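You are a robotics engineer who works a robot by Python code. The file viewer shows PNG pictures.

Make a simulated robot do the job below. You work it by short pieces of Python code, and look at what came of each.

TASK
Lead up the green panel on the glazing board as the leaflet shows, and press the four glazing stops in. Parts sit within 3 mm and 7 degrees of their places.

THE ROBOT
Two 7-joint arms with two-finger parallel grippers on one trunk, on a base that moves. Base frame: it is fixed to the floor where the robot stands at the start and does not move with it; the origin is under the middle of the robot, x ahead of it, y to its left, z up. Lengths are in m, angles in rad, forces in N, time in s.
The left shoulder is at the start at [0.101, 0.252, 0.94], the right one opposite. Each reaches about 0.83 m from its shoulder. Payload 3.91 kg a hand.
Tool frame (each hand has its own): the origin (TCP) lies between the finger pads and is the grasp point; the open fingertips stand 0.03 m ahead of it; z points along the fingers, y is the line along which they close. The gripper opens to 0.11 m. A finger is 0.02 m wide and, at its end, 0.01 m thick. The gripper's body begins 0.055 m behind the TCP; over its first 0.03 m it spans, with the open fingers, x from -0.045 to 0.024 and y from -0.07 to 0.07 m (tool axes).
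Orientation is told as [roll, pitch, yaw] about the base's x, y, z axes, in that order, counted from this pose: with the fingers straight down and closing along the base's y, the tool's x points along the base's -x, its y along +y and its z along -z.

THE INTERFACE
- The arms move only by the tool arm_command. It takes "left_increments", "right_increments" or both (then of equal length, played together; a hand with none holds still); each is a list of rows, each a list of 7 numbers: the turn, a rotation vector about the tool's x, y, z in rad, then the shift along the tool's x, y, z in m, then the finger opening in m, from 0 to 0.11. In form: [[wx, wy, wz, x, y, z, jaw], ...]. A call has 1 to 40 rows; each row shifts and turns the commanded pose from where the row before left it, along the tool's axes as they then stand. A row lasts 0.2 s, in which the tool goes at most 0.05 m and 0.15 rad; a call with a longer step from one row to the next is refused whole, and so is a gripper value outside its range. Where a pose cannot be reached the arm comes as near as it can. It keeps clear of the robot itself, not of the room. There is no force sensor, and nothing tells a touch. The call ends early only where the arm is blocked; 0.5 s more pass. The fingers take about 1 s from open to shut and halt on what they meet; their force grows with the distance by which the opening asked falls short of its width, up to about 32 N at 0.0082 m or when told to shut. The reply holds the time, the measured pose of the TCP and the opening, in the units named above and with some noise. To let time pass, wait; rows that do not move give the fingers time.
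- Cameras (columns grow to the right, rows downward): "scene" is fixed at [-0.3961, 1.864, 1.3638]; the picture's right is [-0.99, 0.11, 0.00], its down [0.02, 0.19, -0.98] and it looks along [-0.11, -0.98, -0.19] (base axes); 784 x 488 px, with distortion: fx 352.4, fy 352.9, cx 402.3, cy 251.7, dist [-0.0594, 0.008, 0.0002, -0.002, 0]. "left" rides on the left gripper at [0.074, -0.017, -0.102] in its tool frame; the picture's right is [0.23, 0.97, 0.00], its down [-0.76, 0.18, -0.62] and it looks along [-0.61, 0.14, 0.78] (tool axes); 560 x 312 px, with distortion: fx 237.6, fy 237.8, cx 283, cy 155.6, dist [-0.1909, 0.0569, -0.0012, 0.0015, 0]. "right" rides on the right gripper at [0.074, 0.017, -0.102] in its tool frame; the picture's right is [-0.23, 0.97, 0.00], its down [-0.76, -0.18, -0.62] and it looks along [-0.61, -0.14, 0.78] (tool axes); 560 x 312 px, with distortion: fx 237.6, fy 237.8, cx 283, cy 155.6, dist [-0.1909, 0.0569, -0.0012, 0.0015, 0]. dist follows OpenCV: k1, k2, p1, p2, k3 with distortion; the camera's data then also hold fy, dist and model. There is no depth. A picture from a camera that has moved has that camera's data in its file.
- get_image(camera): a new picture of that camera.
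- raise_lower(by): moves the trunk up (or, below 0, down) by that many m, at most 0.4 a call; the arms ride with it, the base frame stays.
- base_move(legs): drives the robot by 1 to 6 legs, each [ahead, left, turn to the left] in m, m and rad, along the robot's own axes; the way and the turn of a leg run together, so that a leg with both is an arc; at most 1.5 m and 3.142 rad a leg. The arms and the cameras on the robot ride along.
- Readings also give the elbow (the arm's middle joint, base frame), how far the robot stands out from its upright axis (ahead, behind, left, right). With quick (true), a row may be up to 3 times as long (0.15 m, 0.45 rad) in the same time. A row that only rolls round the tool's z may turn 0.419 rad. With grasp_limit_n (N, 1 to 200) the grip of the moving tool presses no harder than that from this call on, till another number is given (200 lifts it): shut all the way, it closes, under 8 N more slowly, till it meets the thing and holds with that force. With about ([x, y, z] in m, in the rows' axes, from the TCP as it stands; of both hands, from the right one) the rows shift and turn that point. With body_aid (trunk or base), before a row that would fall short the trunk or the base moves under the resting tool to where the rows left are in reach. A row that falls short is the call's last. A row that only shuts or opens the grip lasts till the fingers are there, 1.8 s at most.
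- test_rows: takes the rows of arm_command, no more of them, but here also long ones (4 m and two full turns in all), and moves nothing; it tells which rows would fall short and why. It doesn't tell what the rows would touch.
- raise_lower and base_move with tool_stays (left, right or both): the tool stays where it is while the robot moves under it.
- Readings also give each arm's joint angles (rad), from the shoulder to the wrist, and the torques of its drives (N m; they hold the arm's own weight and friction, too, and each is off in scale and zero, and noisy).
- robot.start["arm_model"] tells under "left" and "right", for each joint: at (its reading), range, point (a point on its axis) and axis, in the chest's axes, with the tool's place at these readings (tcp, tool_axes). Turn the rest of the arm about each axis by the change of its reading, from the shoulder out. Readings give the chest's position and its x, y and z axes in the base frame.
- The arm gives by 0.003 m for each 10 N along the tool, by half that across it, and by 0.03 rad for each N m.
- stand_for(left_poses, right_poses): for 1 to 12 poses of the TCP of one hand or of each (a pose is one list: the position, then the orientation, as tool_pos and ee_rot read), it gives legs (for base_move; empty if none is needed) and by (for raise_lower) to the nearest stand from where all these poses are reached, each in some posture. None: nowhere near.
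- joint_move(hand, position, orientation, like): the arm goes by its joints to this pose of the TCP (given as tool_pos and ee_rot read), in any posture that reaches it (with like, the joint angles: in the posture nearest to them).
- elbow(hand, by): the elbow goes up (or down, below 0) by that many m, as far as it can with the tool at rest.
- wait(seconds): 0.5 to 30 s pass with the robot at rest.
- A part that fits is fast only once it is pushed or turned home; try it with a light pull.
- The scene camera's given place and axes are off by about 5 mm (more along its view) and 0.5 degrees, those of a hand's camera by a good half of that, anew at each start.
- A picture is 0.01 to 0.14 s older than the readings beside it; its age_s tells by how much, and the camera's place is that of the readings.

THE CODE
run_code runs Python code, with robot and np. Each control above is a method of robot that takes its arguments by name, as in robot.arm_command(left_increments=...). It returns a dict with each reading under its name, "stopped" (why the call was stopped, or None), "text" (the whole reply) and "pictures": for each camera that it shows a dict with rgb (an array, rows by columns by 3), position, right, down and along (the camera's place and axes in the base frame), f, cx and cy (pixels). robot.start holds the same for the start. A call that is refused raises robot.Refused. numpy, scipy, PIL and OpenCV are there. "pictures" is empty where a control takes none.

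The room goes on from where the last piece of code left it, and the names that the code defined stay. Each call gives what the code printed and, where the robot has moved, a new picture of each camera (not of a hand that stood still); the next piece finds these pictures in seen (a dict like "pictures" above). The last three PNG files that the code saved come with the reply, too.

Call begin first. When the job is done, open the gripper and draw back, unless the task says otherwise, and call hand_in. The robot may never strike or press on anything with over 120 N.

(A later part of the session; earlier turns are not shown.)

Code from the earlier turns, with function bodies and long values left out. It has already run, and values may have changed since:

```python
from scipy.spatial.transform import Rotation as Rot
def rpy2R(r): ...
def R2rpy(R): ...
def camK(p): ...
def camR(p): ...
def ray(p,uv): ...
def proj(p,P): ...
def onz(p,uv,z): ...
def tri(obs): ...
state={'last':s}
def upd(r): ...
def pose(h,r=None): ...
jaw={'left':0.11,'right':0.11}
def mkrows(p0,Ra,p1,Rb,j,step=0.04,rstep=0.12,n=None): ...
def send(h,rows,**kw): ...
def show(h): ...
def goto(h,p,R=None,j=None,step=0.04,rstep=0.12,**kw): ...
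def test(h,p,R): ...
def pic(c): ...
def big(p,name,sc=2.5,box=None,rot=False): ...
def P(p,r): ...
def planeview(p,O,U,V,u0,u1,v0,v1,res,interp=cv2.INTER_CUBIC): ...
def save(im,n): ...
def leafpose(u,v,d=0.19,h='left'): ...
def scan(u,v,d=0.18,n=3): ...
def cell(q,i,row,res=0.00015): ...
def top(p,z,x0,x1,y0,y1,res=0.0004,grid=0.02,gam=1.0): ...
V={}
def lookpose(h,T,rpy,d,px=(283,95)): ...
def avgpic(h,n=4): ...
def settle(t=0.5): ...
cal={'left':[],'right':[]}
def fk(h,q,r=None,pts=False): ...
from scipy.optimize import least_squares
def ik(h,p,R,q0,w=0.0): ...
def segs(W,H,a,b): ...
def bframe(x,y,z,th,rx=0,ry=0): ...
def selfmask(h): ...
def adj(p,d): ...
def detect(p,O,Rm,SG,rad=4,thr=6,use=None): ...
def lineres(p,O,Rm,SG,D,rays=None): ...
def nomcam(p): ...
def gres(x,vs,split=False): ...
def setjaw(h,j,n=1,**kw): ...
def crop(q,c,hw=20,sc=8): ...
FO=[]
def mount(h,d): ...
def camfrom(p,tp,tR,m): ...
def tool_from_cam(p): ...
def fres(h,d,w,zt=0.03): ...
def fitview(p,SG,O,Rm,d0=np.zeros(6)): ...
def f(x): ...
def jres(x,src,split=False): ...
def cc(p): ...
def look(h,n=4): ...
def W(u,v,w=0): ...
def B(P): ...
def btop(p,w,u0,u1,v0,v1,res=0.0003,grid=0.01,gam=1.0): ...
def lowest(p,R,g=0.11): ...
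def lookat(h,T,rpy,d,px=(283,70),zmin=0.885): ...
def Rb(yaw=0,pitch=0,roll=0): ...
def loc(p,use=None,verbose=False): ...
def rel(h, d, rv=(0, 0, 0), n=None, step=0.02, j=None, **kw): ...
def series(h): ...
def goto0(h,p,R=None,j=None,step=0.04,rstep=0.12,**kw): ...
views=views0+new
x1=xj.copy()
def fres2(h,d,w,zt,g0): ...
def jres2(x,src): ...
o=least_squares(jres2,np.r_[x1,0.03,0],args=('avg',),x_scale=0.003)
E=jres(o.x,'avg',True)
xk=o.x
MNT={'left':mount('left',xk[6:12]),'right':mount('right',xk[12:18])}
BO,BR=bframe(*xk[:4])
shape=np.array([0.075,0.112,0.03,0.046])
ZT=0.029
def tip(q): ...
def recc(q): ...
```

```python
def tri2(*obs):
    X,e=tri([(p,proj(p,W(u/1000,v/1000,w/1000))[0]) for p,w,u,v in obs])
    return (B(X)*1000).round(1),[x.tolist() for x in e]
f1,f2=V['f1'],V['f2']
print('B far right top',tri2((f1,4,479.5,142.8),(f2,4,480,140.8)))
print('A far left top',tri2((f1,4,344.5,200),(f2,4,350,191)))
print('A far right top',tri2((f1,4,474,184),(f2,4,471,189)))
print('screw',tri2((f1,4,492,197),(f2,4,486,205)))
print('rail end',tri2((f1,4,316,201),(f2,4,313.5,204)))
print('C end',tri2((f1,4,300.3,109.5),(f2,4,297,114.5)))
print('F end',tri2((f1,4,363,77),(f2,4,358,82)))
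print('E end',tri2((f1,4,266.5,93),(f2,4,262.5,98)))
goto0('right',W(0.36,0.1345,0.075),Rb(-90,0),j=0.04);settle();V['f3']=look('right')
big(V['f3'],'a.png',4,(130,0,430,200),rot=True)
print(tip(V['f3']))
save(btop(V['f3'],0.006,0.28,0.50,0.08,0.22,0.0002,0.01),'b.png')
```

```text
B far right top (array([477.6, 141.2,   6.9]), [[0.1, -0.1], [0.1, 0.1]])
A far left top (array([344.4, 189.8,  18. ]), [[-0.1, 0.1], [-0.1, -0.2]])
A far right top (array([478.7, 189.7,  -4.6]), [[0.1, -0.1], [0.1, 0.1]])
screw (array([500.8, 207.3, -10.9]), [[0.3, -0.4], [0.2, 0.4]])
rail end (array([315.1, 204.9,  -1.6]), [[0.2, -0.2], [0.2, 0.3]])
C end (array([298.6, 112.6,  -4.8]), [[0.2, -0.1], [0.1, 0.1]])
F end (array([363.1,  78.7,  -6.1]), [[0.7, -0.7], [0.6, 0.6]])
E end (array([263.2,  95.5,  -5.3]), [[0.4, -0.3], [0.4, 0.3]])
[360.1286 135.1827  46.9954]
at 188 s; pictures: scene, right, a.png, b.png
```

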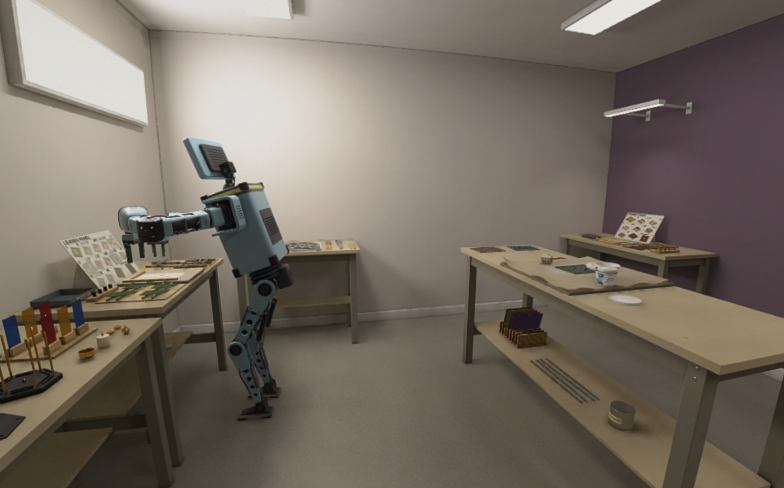

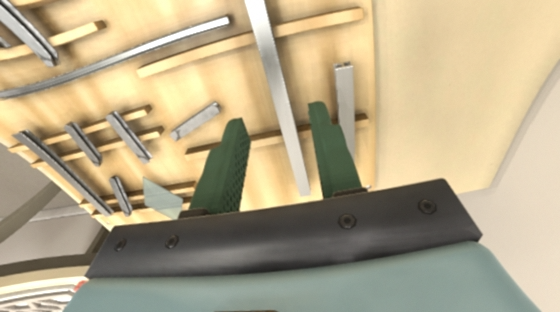

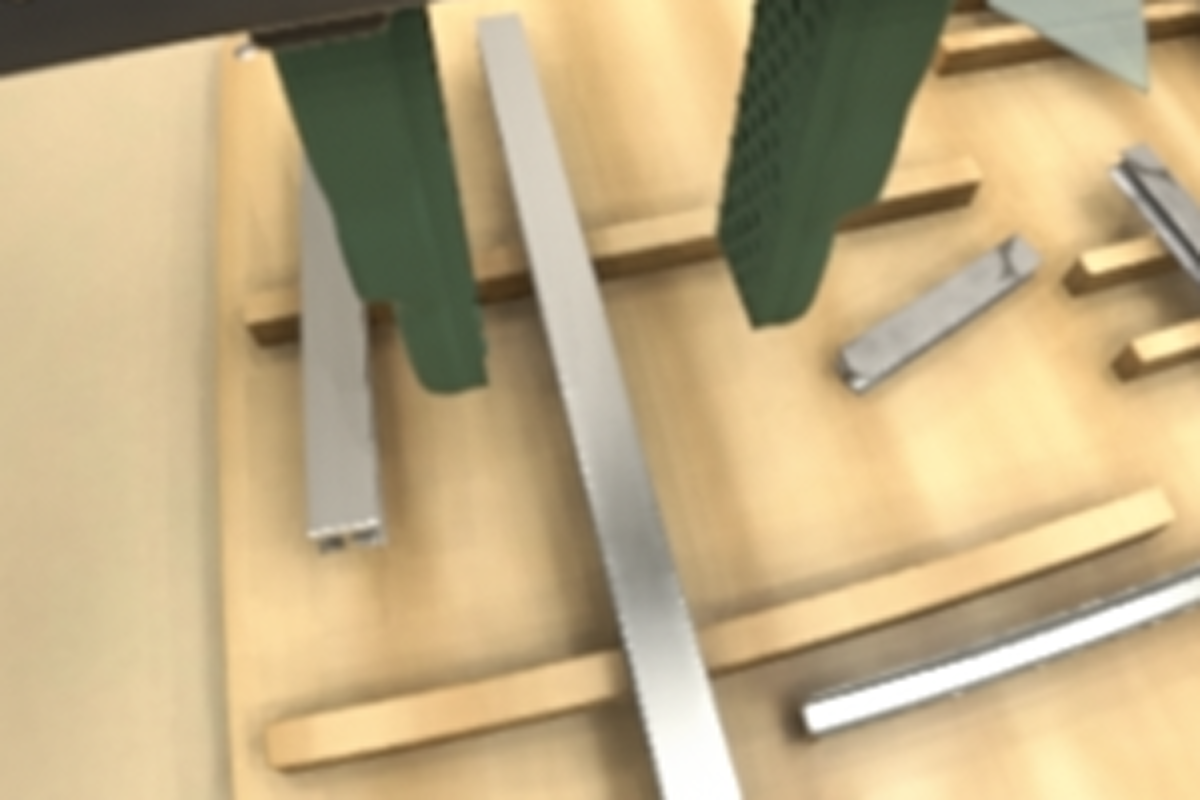

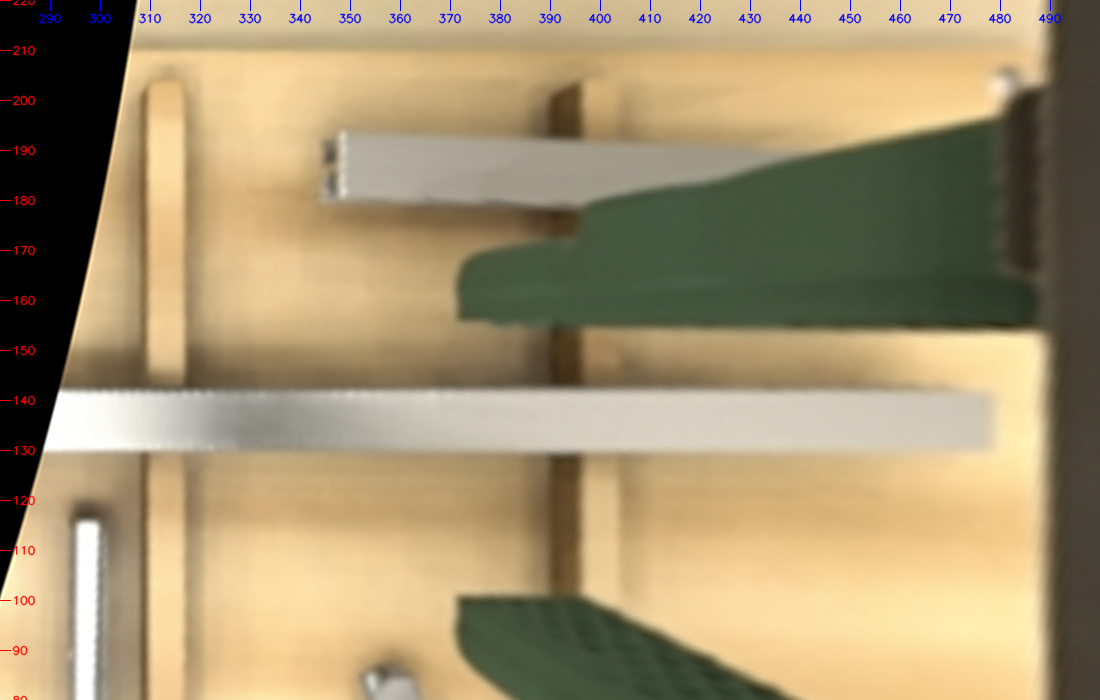

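```python
def bcview(p):
    q=dict(p);q['position']=W(*(p['bc'][0]*xk[4]));q['right'],q['down'],q['along']=(BR@p['bc'][1]).T;return q
BV=[bcview(p) for p in views]
# holes
def blob(p,c,w=0,r=0.006):
    im=planeview(p,W(0,0,w),BR[:,0],BR[:,1],c[0]-r,c[0]+r,c[1]-r,c[1]+r,0.0001).astype(float).mean(2)
    bg=np.median(im);lo=im.min()
    if bg<120 or lo>bg*0.6 or np.percentile(np.r_[im[0],im[-1],im[:,0],im[:,-1]],2)<0.75*bg: return None
    m=np.clip((bg*0.85-im),0,None);yy,xx=np.mgrid[:im.shape[0],:im.shape[1]]
    return np.array([c[0]-r+(m*xx).sum()/m.sum()*1e-4,c[1]+r-(m*yy).sum()/m.sum()*1e-4,2*np.sqrt((im<(bg+lo)/2).sum()/np.pi)*1e-4])
HOLES=[]
for c in[(-0.039,-0.124),(0.04,-0.124),(0.088,-0.064),(0.088,0.064)]:
    L_=[blob(p,c) for p in BV];L_=np.array([x for x in L_ if x is not None]);print(len(L_),np.median(L_,0)*1000,L_.std(0)*1000);HOLES.append(np.median(L_,0)[:2])
save(np.hstack([btop(BV[8],0,-0.13,0.0,-0.15,0.16,0.0003,0.01,1.5),btop(BV[4],0,-0.13,0.12,-0.15,0.16,0.0003,0.01,1.5)]),'a.png')
print(B(BV[8]['position']),B(BV[4]['position']))
```

```text
4 [ -40.0324 -126.827     5.3814] [0.0863 0.0557 0.2872]
2 [  39.9768 -126.8263    5.3451] [0.0085 0.0315 0.0899]
25 [ 89.8284 -64.9676   5.3619] [0.0647 0.0911 0.2813]
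24 [89.8558 65.0928  4.9404] [0.0585 0.1166 0.139 ]
[0.0716 0.0102 0.2565] [-0.0668 -0.0221  0.2588]
at 188 s; pictures: a.png
```

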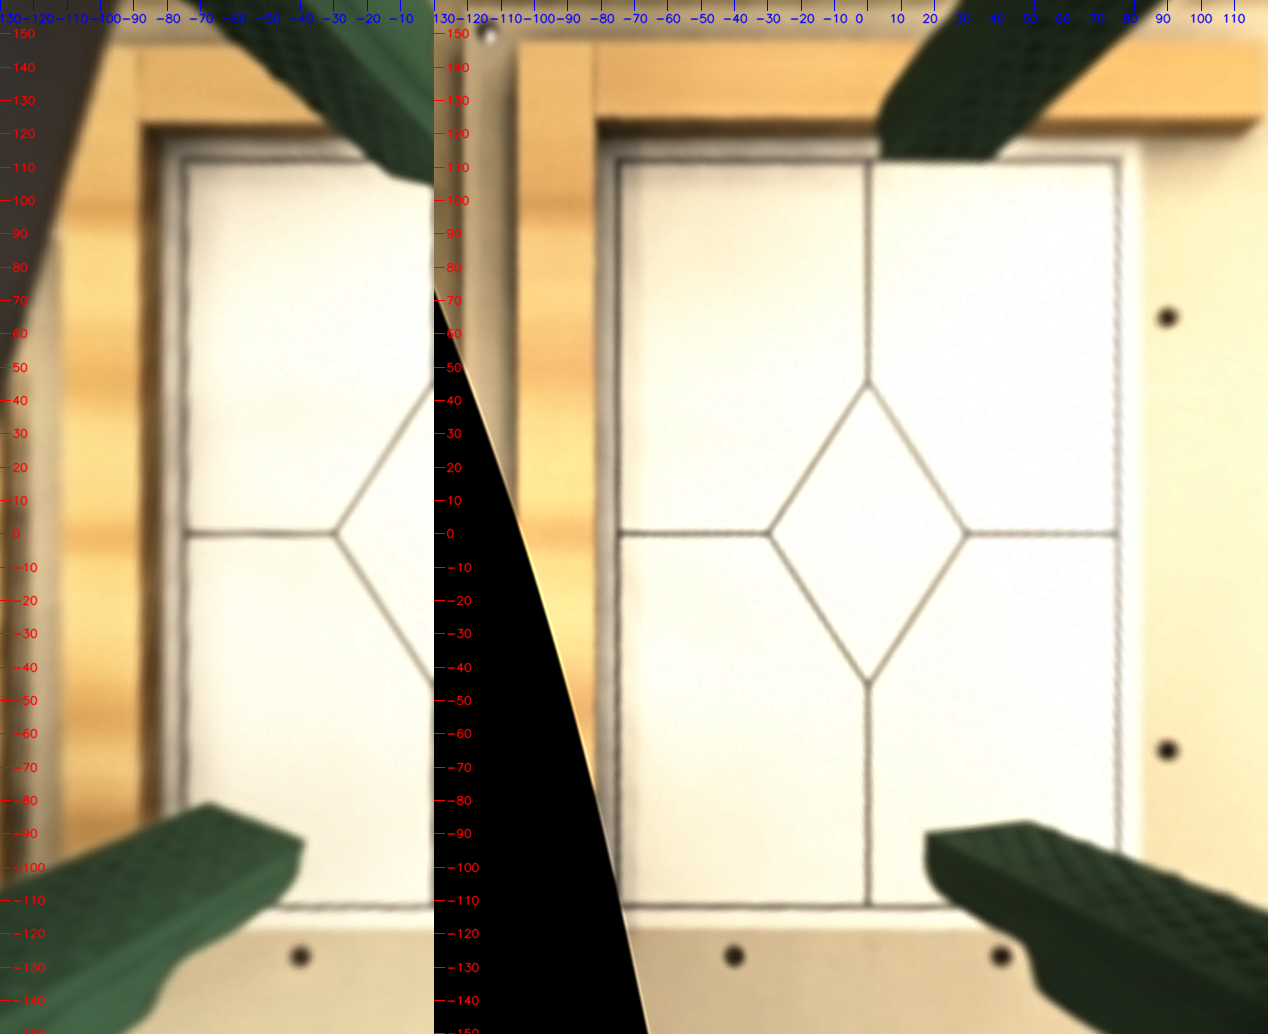

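```python
def Wm(u,v,w=0): return W(u/1000,v/1000,w/1000)
def est(h,vis=False,n=1):
    q=look(h,n if not vis else max(n,2))
    if vis:
        l=loc(q)
        if l is not None and l['res']<0.15: return l
        print('no loc')
    return q
def move_from(h,q,tipb,R,step=0.03,n=None,**kw):
    p1=Wm(*tipb)-R@np.array([0,0,ZT])
    r=send(h,mkrows(q['tp'],q['tR'],p1,R,jaw[h],step,0.12,n),**kw)
    m=[l for l in r['text'].split('\n') if 'reach' in l or 'short' in l]
    if m: print(m)
    return r
def mv(h,tipb,R,j=None,step=0.035,**kw):
    p,Rr=pose(h)
    if j is not None: jaw[h]=j
    return move_from(h,{'tp':p,'tR':Rr},tipb,R,step,**kw)
def servo(h,tipb,R,vis=False,tol=0.6,it=3,j=None,quiet=False):
    if j is not None: jaw[h]=j
    for i in range(it+1):
        q=est(h,vis);e=tip(q)-np.array(tipb);a=np.degrees(Rot.from_matrix(q['tR']@R.T).magnitude())
        if (np.abs(e).max()<tol and a<0.35 and (j is None or i>0)) or i==it: break
        move_from(h,q,tipb,R,0.015)
    if not quiet: print(h,'tip',tip(q).round(1),'ang err %.2f'%a,'gap',state['last'][h+'_finger_gap'])
    return q
def tq(h): return np.array(state['last'][h+'_joint torques'])
def grip(h,f=12):
    setjaw(h,0.0,grasp_limit_n=f);settle();print('gap',state['last'][h+'_finger_gap'])
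def vw(q,n='a.png',box=(170,40,410,200),sc=5): big(q,n,sc,box,rot=True)
setjaw('right',0.03)
servo('right',(360,135.5,15),Rb(-90))
q=servo('right',(360,135.5,-1),Rb(-90))
vw(look('right'))
```

```text
right tip [360.4 135.2  15.3] ang err 0.15 gap 0.03
right tip [360.7 136.1  -1.7] ang err 0.49 gap 0.03
at 192 s; pictures: scene, right, a.png
```

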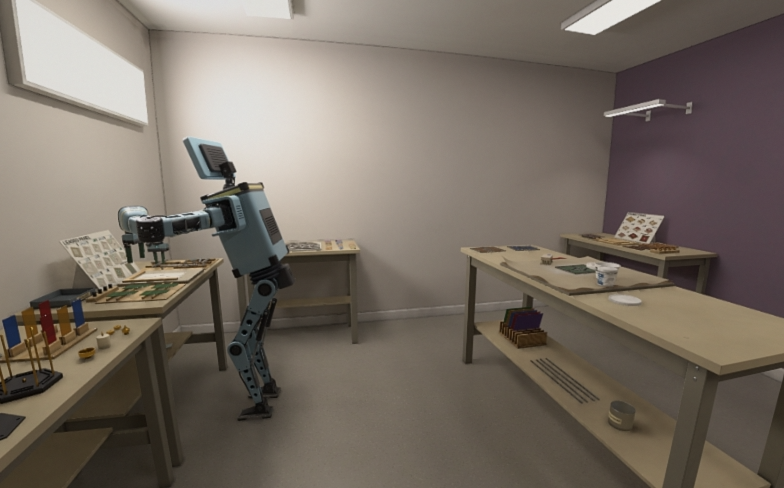

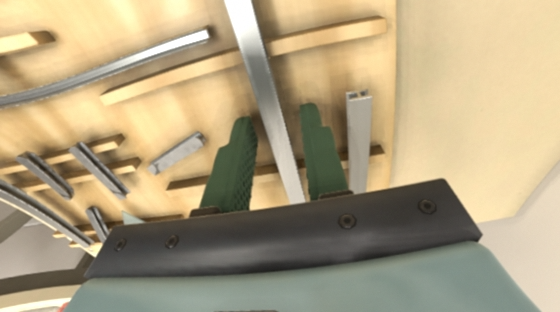

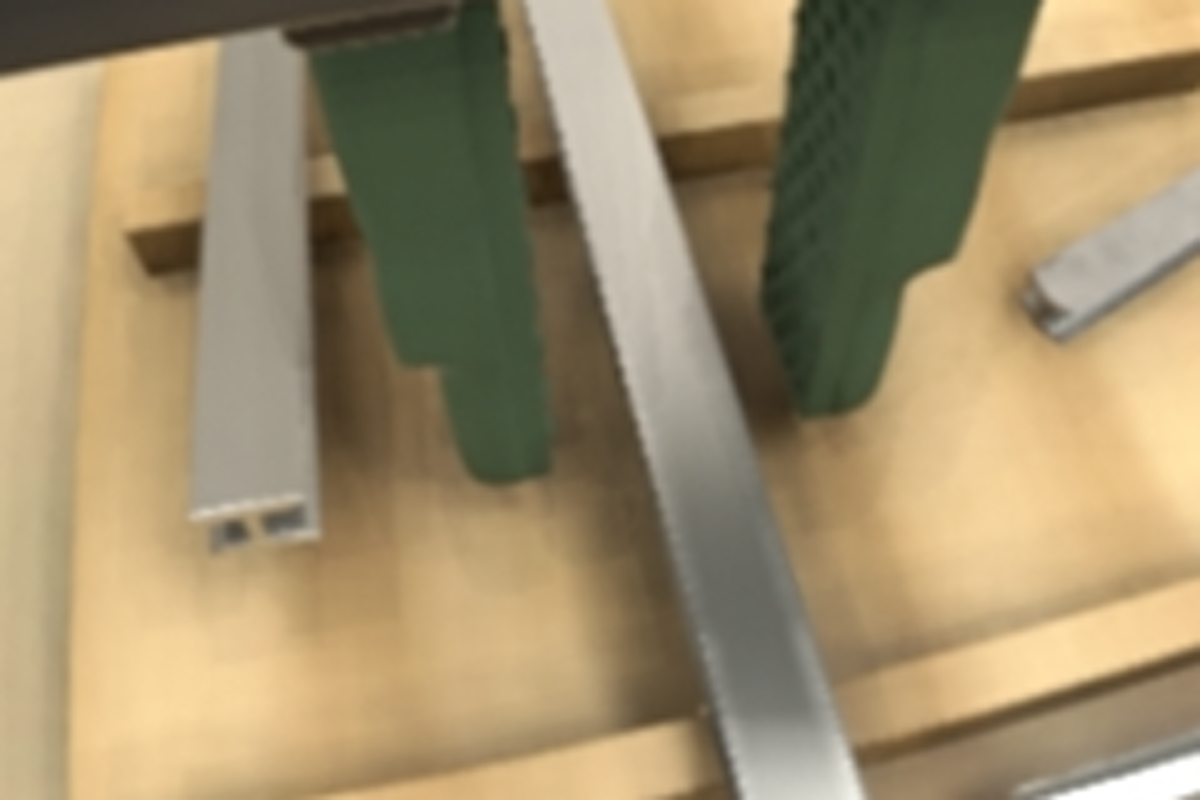

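```python
grip('right',14)
rel('right',[0,0,0.012],step=0.006);rel('right',[0,0,0.05]);settle()
q=look('right');print(tip(q),state['last']['right_finger_gap']);vw(q)
```

```text
gap 0.0113
[362.4494 135.2591  59.0146] 0.0113
at 197 s; pictures: scene, right, a.png
```

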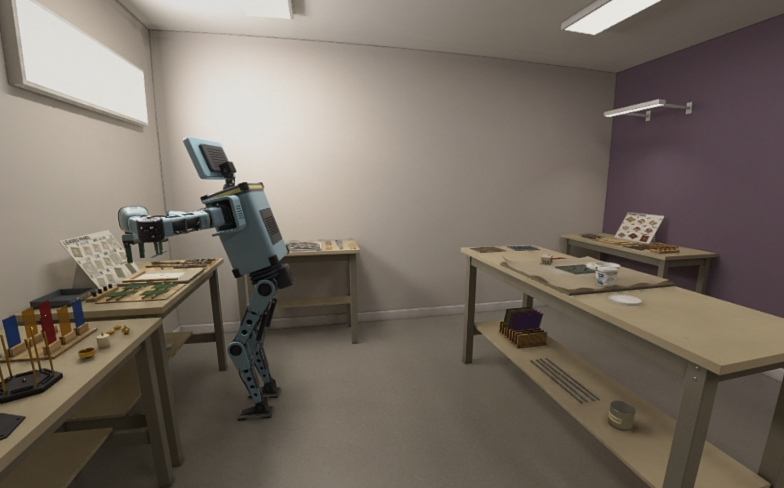

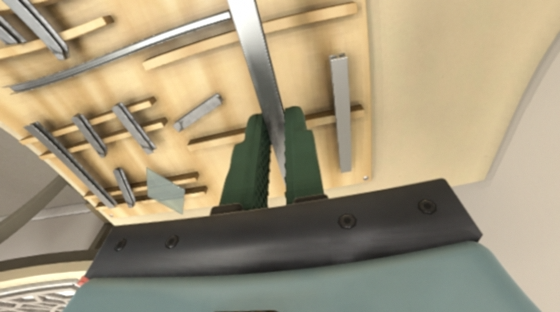

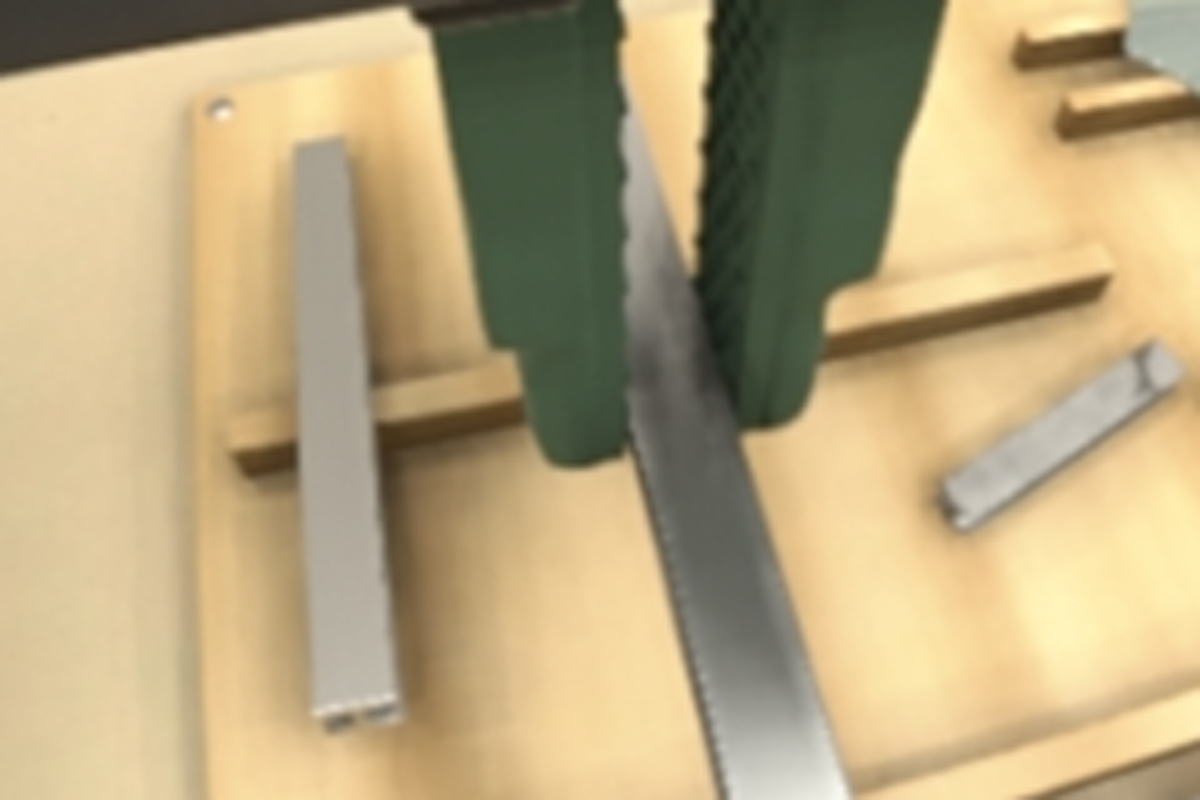

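```python
mv('right',(260,0,65),Rb(-90))
mv('right',(60,-4,65),Rb(0),step=0.03)
mv('right',(-52,-4,30),Rb(0),step=0.03)
q=servo('right',(-52,-4,10),Rb(0),vis=True)
save(btop(q,0.018,-0.11,0.02,-0.13,0.14,0.0003),'a.png')
```

```text
right tip [-51.2  -5.1   9.9] ang err 0.13 gap 0.0113
at 204 s; pictures: scene, right, a.png
```

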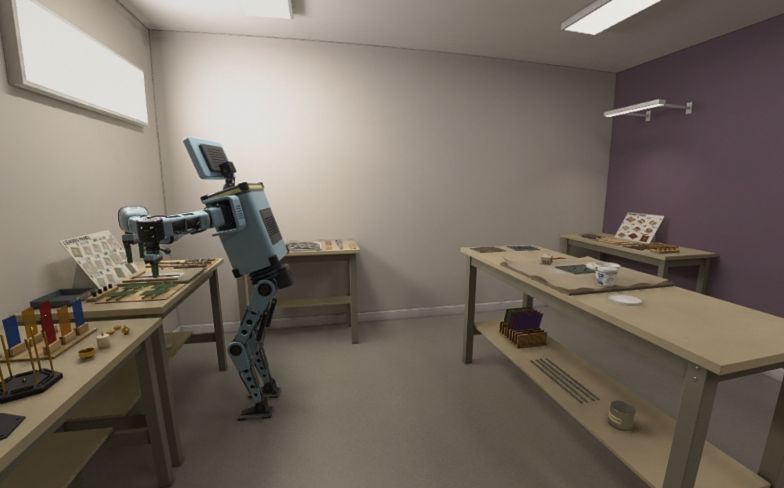

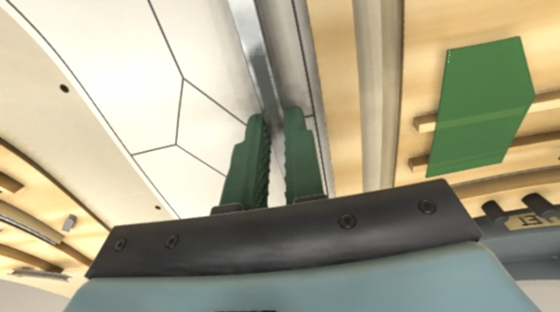

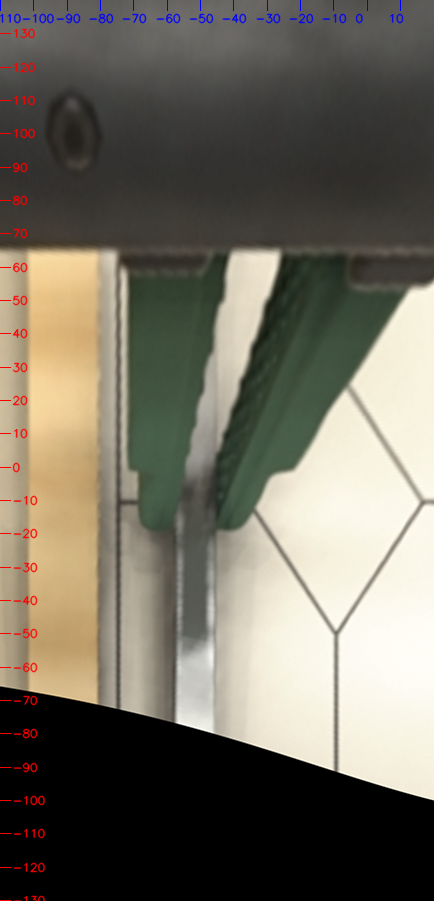

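```python
t0=tq('right')
move_from('right',q,(-52,-5,2.5),Rb(0),0.004);q=est('right',True);print(tip(q),tq('right')-t0)
move_from('right',q,(-52,-5,0.0),Rb(0),0.002);q=est('right',True);print(tip(q),tq('right')-t0)
setjaw('right',0.02);rel('right',[0,0,0.03]);setjaw('right',0.11)
def overview(h='right',u=0,v=-5,w=130,pitch=8,yaw=0):
    mv(h,(u,v,w),Rb(yaw,pitch),j=0.11);settle();q=look(h);l=loc(q,verbose=True)
    return l if l is not None and l['res']<0.15 else q
q=overview('right',-20,-20,150)
save(btop(q,0.0065,-0.11,0.11,-0.14,0.14,0.0003),'a.png')
```

```text
[-50.9876  -5.3371   2.4762] [ 0.79 -0.42 -0.08  0.05 -0.03 -0.08 -0.03]
[-53.4905  -4.8696  -0.2532] [ 0.45 -0.45 -0.22 -0.3   0.1  -0.07 -0.06]
loc n 227 res 0.041 shift mm [ 0.33 -0.13  1.05]
at 210 s; pictures: scene, right, a.png
```

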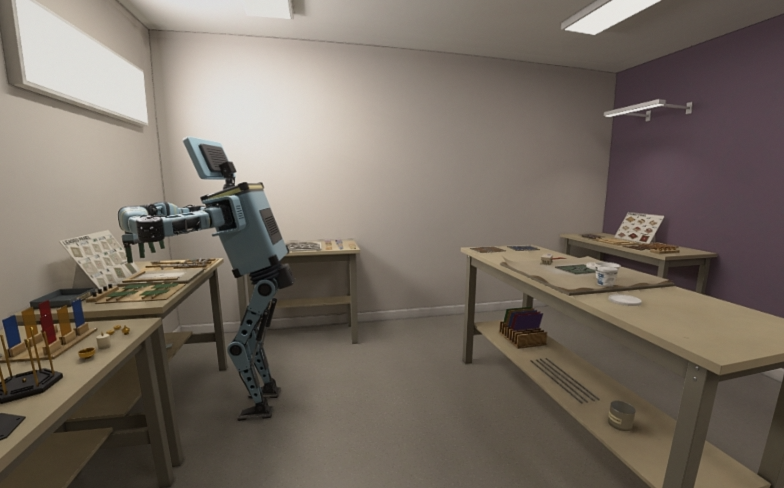

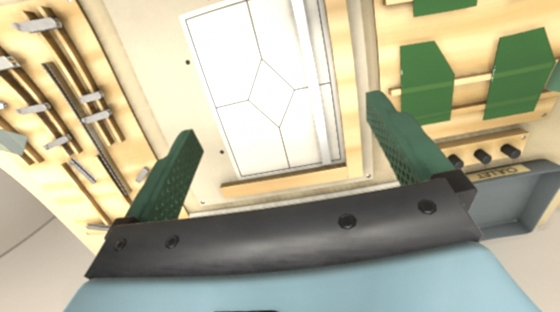

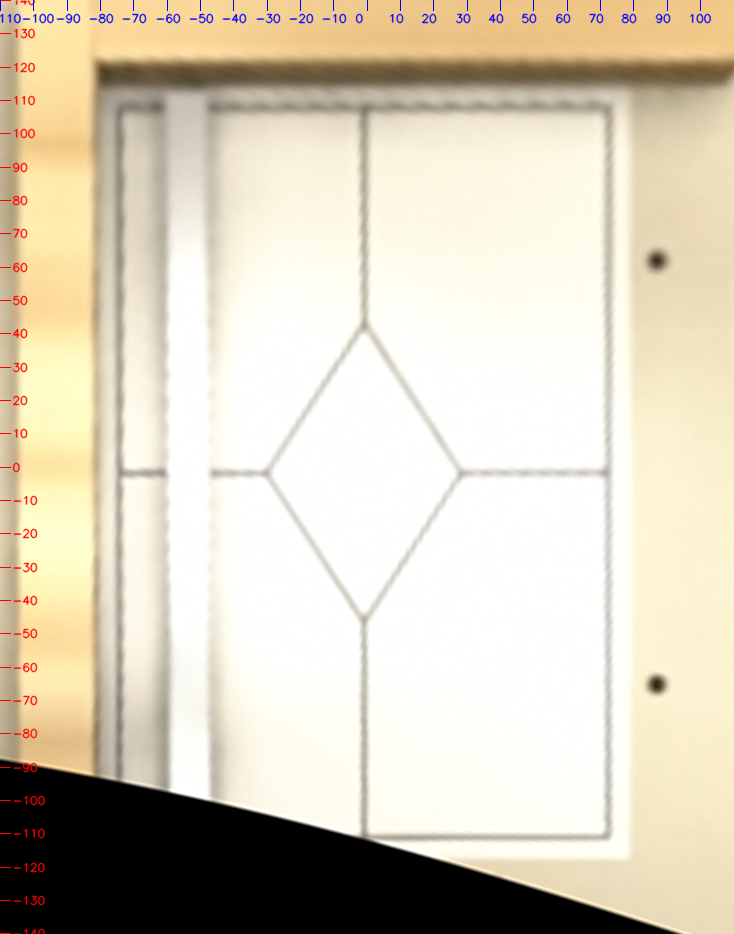

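```python
def jac(h):
    qj=np.array(state['last'][h+'_joint angles']);J=[]
    def tp(q):
        p,R=fk(h,q);return p+R@np.array([0,0,ZT])
    p0=tp(qj)
    for i in range(7):
        d=qj.copy();d[i]+=1e-5;J.append((tp(d)-p0)/1e-5)
    return np.array(J)
SIG=np.array([0.5,0.5,0.3,0.2,0.08,0.08,0.05])
def force(h,t0):
    # force of the hand on the room, board axes
    F=np.linalg.lstsq(jac(h)/SIG[:,None],(tq(h)-t0)/SIG,rcond=None)[0]
    return (F@BR).round(1)
def push(h,a,b,w,R,gap,fmax=7,slow=5,vis=True,up=25,back=3,over=0,rate=0.004):
    a=np.array(a,float);b=np.array(b,float);L_=np.linalg.norm(b-a);d=(b-a)/L_
    mv(h,(*a,up),R,j=gap)
    q=servo(h,(*a,w+8),R,vis=vis,it=1,quiet=True)
    move_from(h,q,(*a,w+1),R,0.005)
    q=servo(h,(*a,w),R,vis=vis,it=2,tol=0.7)
    t0=tq(h);done=0
    while True:
        rem=(b-tip(q)[:2])@d
        if rem<0.3 or done>14: break
        stp=min(rem-slow,15) if rem>slow+1 else min(rem+0.2,1.5)
        tg=b-d*(rem-stp)
        move_from(h,q,(*tg,w),R,rate);q=est(h,vis);F=force(h,t0);done+=1
        print('  ',tip(q).round(1),F)
        if F[:2]@d>fmax or abs(F[2])>15: break
    state['pq']=q
    if back:
        rel(h,BR@np.r_[-d*back/1000,0]);rel(h,[0,0,up/1000])
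    return q
mv('right',(-53.5,-142,40),Rb(0),j=0.0)
q=push('right',(-53.5,-142),(-53.5,-126),1.0,Rb(0),0.0)
vw(q,box=(130,0,430,200),sc=4)
```

```text
no loc
right tip [ -53.8 -141.8    0.5] ang err 0.08 gap 0.0001
   [ -53.4 -130.5   -0.1] [0.2 0.2 0.7]
   [ -53.1 -128.6    1. ] [0.7 0.1 0.6]
   [ -53.9 -127.2    0.9] [0.1 0.1 0.3]
   [ -54.1 -127.1    1. ] [0.4 2.2 0.1]
   [ -53. -127.    1.] [0.4 4.8 0.6]
   [ -53.5 -127.     1. ] [0.3 6.8 0.9]
   [ -53.4 -127.     1.1] [ 0.5 10.3  1.7]
at 222 s; pictures: scene, right, a.png
```

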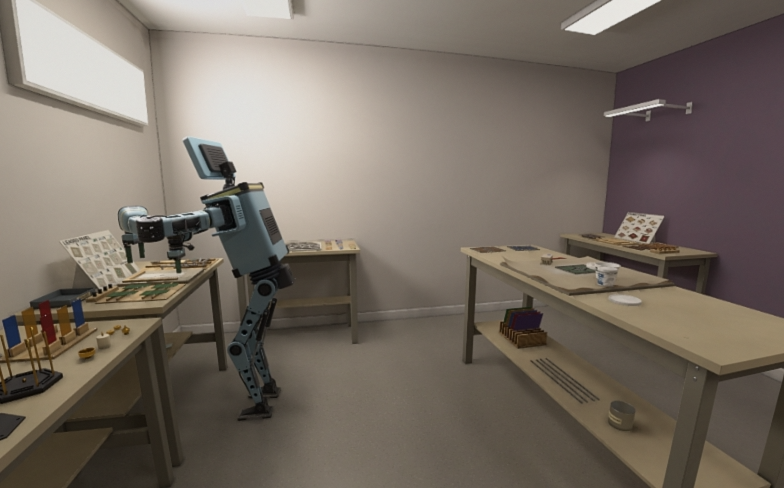

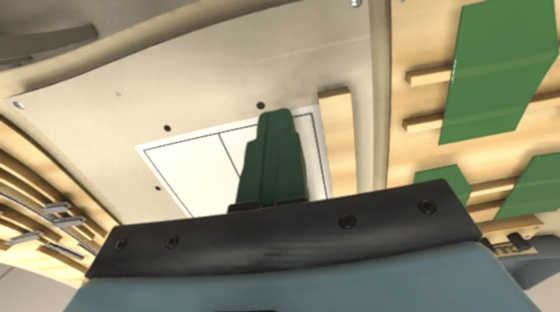

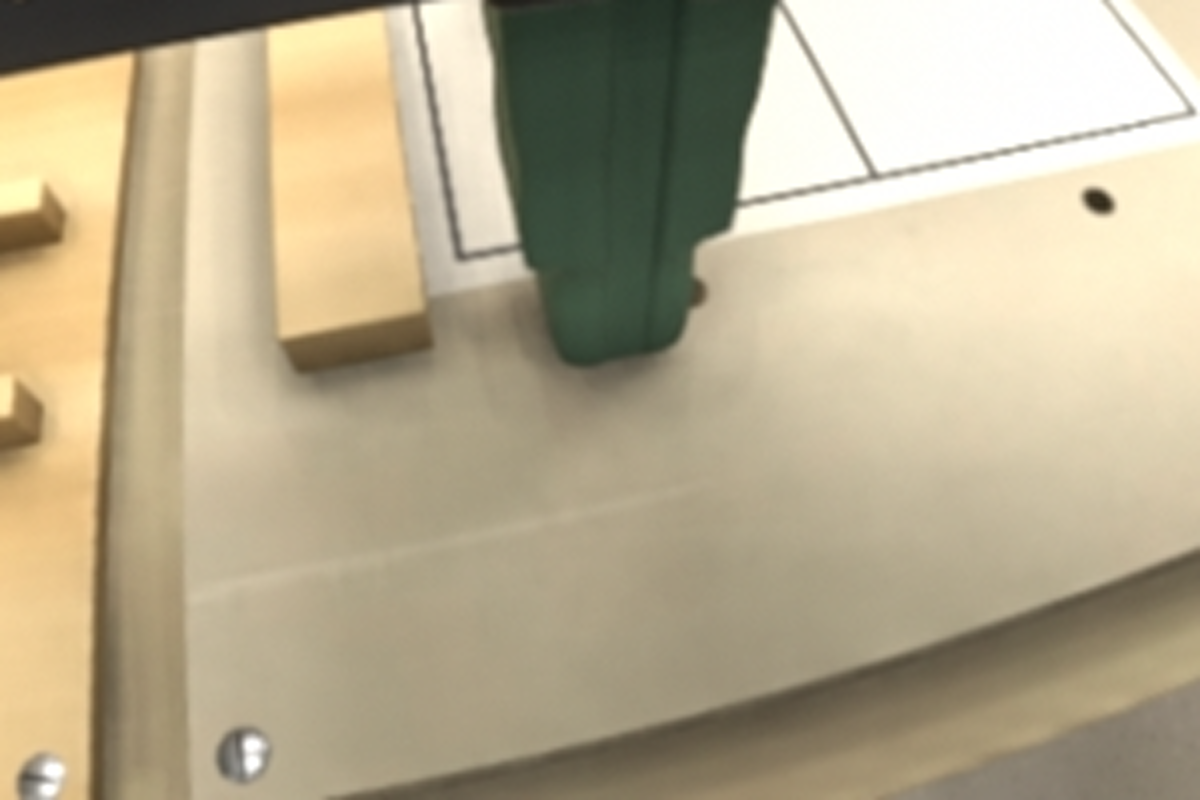

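```python
mv('right',(-25,-20,50),Rb(-90),j=0.09)
q=push('right',(-30,0),(-61.5,0),0.8,Rb(-90),0.09)
save(btop(q,0.0065,-0.11,0.05,-0.13,0.13,0.0003),'a.png')
```

```text
right tip [-30.3  -0.1   0.7] ang err 0.11 gap 0.0895
   [-45.2  -0.1   0.4] [-0.2 -0.2  0.2]
no loc
   [-56.6   1.3   1.5] [-0.5  0.2 -1.4]
   [-58.5  -1.2  -0.1] [-0.4  0.  -0.5]
   [-58.9   0.6   1.2] [-1.5  0.5 -0.3]
   [-58.9   0.3   1.1] [-5.5 -0.  -1.6]
   [-58.9   0.2   1.1] [-6.2 -1.8 -4.9]
   [-59.    0.    0.8] [-8.1 -1.  -2. ]
at 235 s; pictures: scene, right, a.png
```

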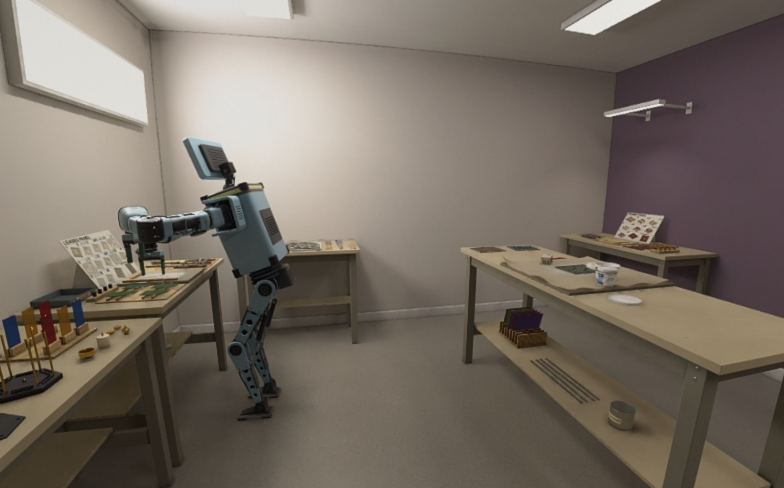

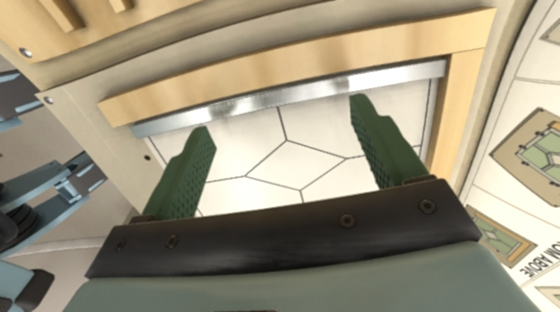

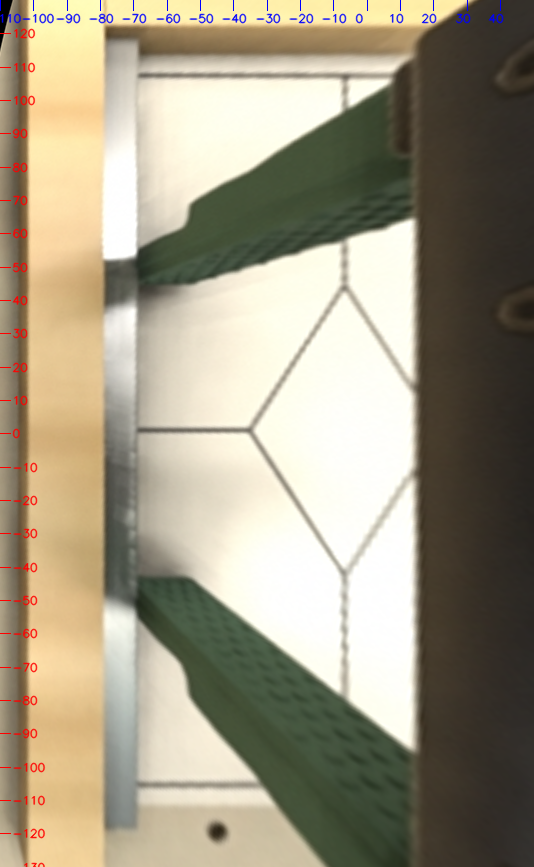

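```python
mv('right',(100,-30,90),Rb(-90),j=0.11)
mv('right',(390,-100,110),Rb(-90,10));settle();V['n1']=look('right')
mv('right',(380,-110,150),Rb(0,0));settle();V['n2']=look('right')
save(btop(V['n1'],0.0065,0.32,0.52,-0.16,0.02,0.00025,0.01),'a.png')
save(btop(V['n2'],0.0065,0.22,0.52,-0.18,0.02,0.00025,0.01),'b.png')
```

```text
at 243 s; pictures: scene, right, a.png, b.png
```

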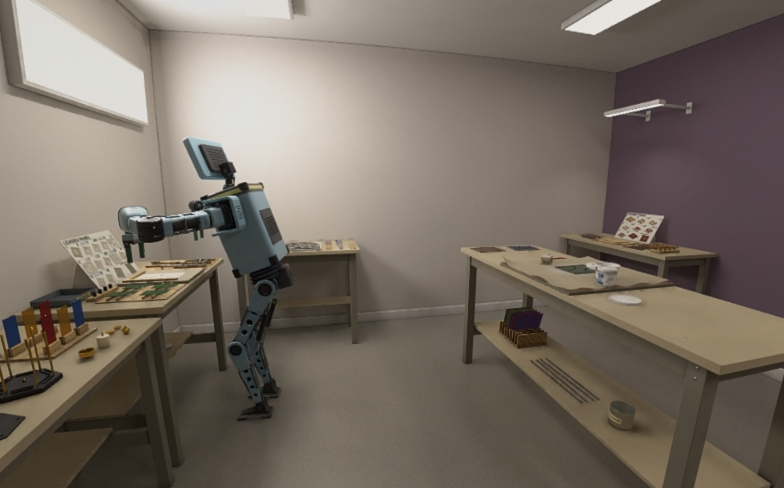

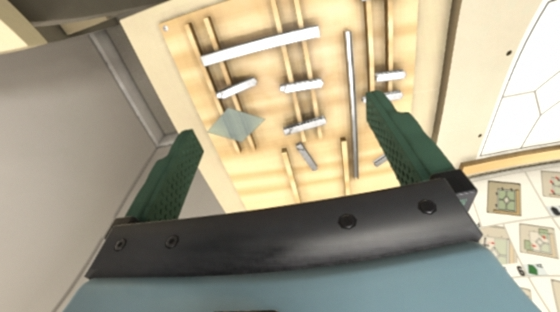

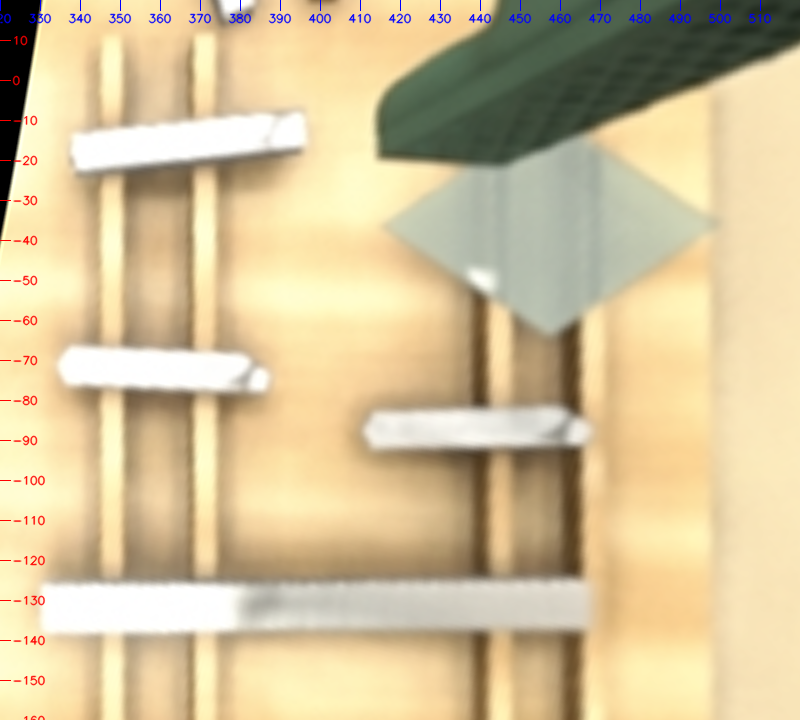

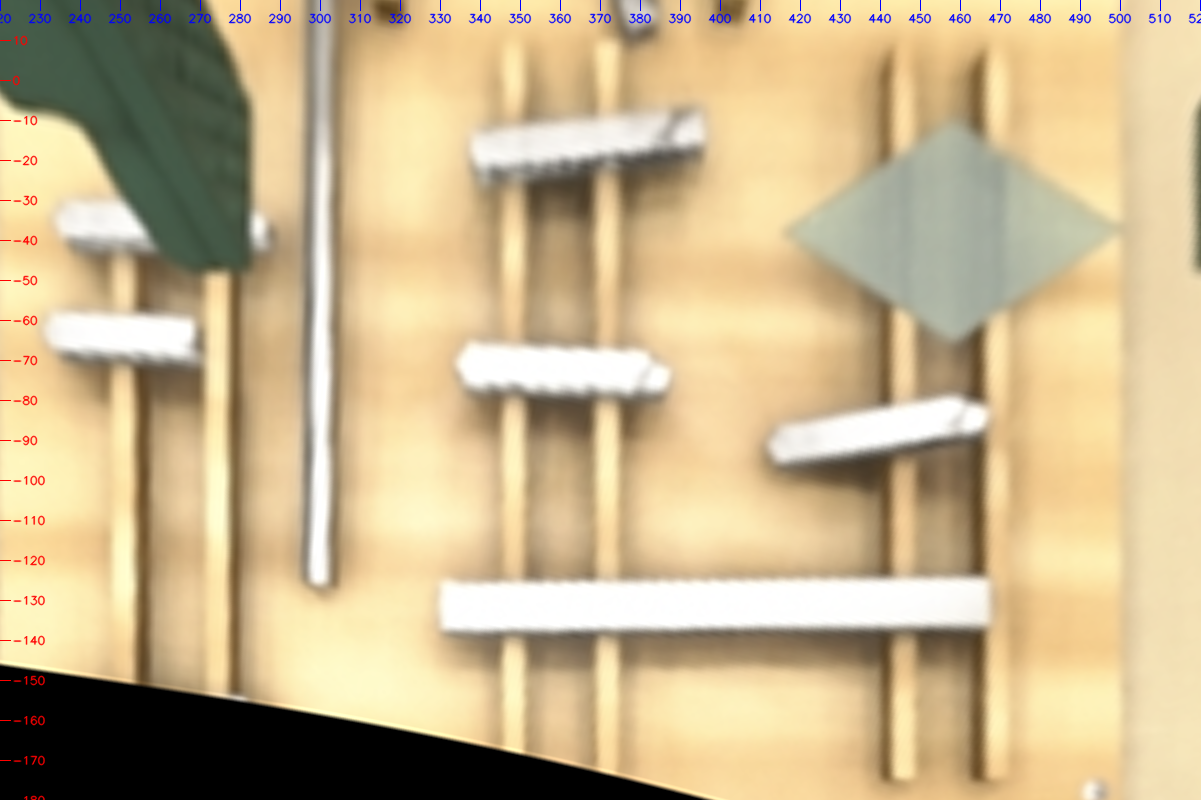

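```python
def pick(h,t,R,gap=0.03,f=14,lift=50,hov=18):
    t=np.array(t,float)
    mv(h,t+[0,0,hov+20],R,j=gap)
    servo(h,t+[0,0,hov],R,it=2,quiet=True)
    t0=tq(h)
    q=servo(h,t,R,it=3,tol=0.7);print('F',force(h,t0))
    grip(h,f);q=est(h);state['gtip']=tip(q);print('gripped at',tip(q).round(1))
    state['gq']=look(h)
    if lift:
        rel(h,[0,0,0.012],step=0.006);rel(h,[0,0,lift/1000-0.012]);print('gap',state['last'][h+'_finger_gap'])
def place(h,t,R,rel_gap=0.02,vis=True,hov=9,release=True):
    t=np.array(t,float)
    q=servo(h,t+[0,0,hov],R,vis=vis,it=2);t0=tq(h)
    move_from(h,q,t+[0,0,2.5],R,0.004);q=est(h,vis);print(tip(q).round(1),force(h,t0))
    for i in range(4):
        if tip(q)[2]<t[2]+0.4 or force(h,t0)[2]<-3.5: break
        move_from(h,q,t,R,0.002);q=est(h,vis);print(tip(q).round(1),force(h,t0))
    if release:
        setjaw(h,rel_gap);rel(h,[0,0,0.012],step=0.006);rel(h,[0,0,0.02])
    return q
pick('right',(399,-131.3,-1.5),Rb(-89.6))
vw(look('right'),box=(130,0,430,200),sc=3)
mv('right',(100,40,50),Rb(-90));mv('right',(5,88,25),Rb(-90))
place('right',(5,88,0.3),Rb(-90))
```

```text
right tip [ 398.1 -133.    -1.7] ang err 0.34 gap 0.0296
F [ 0.1 -0.1 -0.1]
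gap 0.0114
gripped at [ 398.5 -132.7   -0.9]
gap 0.0114
right tip [ 5.5 88.6  9.3] ang err 0.18 gap 0.0114
[ 4.3 88.2  3.9] [ 0.4 -0.5 -2.2]
[ 4.7 88.2  1.8] [ 0.5 -0.6 -8.6]
at 263 s; pictures: scene, right, a.png
```

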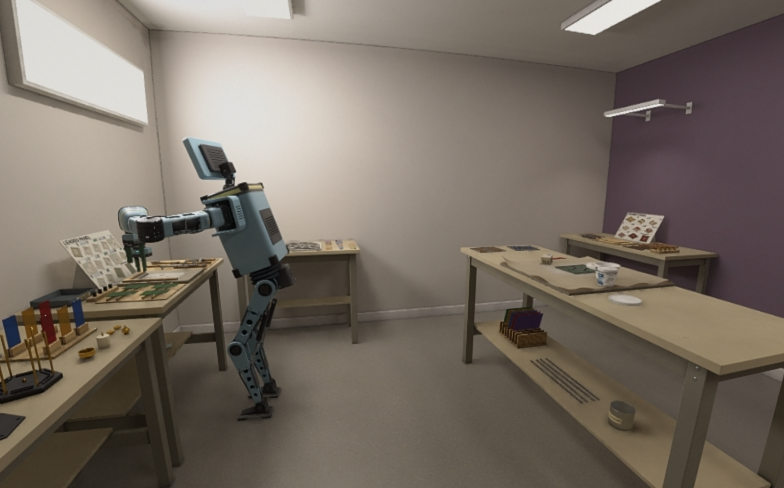

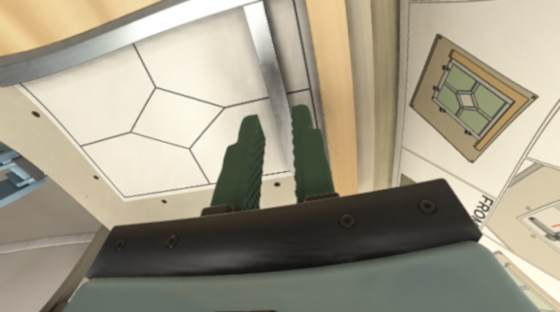

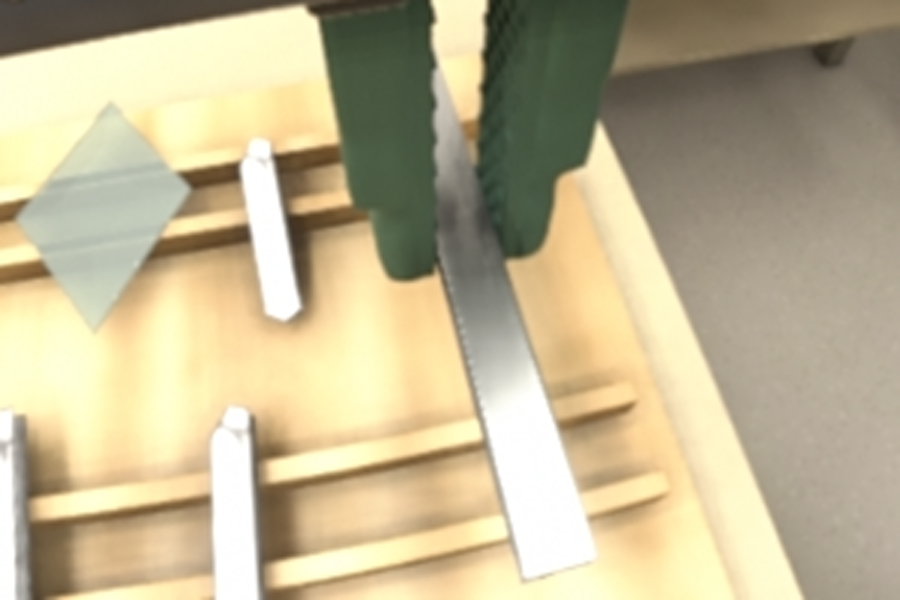

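```python
mv('right',(88,88,30),Rb(-90),j=0.0)
q=push('right',(90,88),(77,88),1.0,Rb(-90),0.0,fmax=4)
mv('right',(0,60,40),Rb(0),j=0.08)
q=push('right',(0,66),(0,98.5),0.8,Rb(0),0.08)
q=overview('right',0,20,110)
save(btop(q,0.0065,-0.11,0.11,-0.05,0.14,0.00025),'a.png')
```

```text
right tip [89.4 88.5  1.2] ang err 0.17 gap 0.0001
   [81.5 88.1  1. ] [ 0.3 -0.3  0.1]
   [80.2 88.4 -0. ] [ 0.2 -0.2 -0.6]
   [79.3 87.7  1.1] [ 0.  -0.6 -0.5]
   [78.7 87.9  1.2] [-1.4 -0.4  0.2]
   [78.7 88.4  1. ] [-3.4 -0.6 -0.2]
   [78.6 88.4  1. ] [-6.7 -0.  -1.3]
right tip [-0.5 66.2  1.4] ang err 0.30 gap 0.0806
   [ 0.2 81.   0.3] [ 0.  -0.1 -1.1]
   [ 0.1 93.6  1.8] [ 0.5 -0.1 -0.1]
   [ 0.7 94.8  0.4] [ 0.3 -0.7 -0.9]
   [-0.2 96.   0.4] [ 0.1 -0.  -1.6]
   [-1.  96.3  3.5] [0.1 2.2 0.5]
   [-0.6 96.6  0.4] [-1.   7.2 -4.8]
loc n 127 res 0.052 shift mm [ 3.82 -1.3   2.16]
at 285 s; pictures: scene, right, a.png
```

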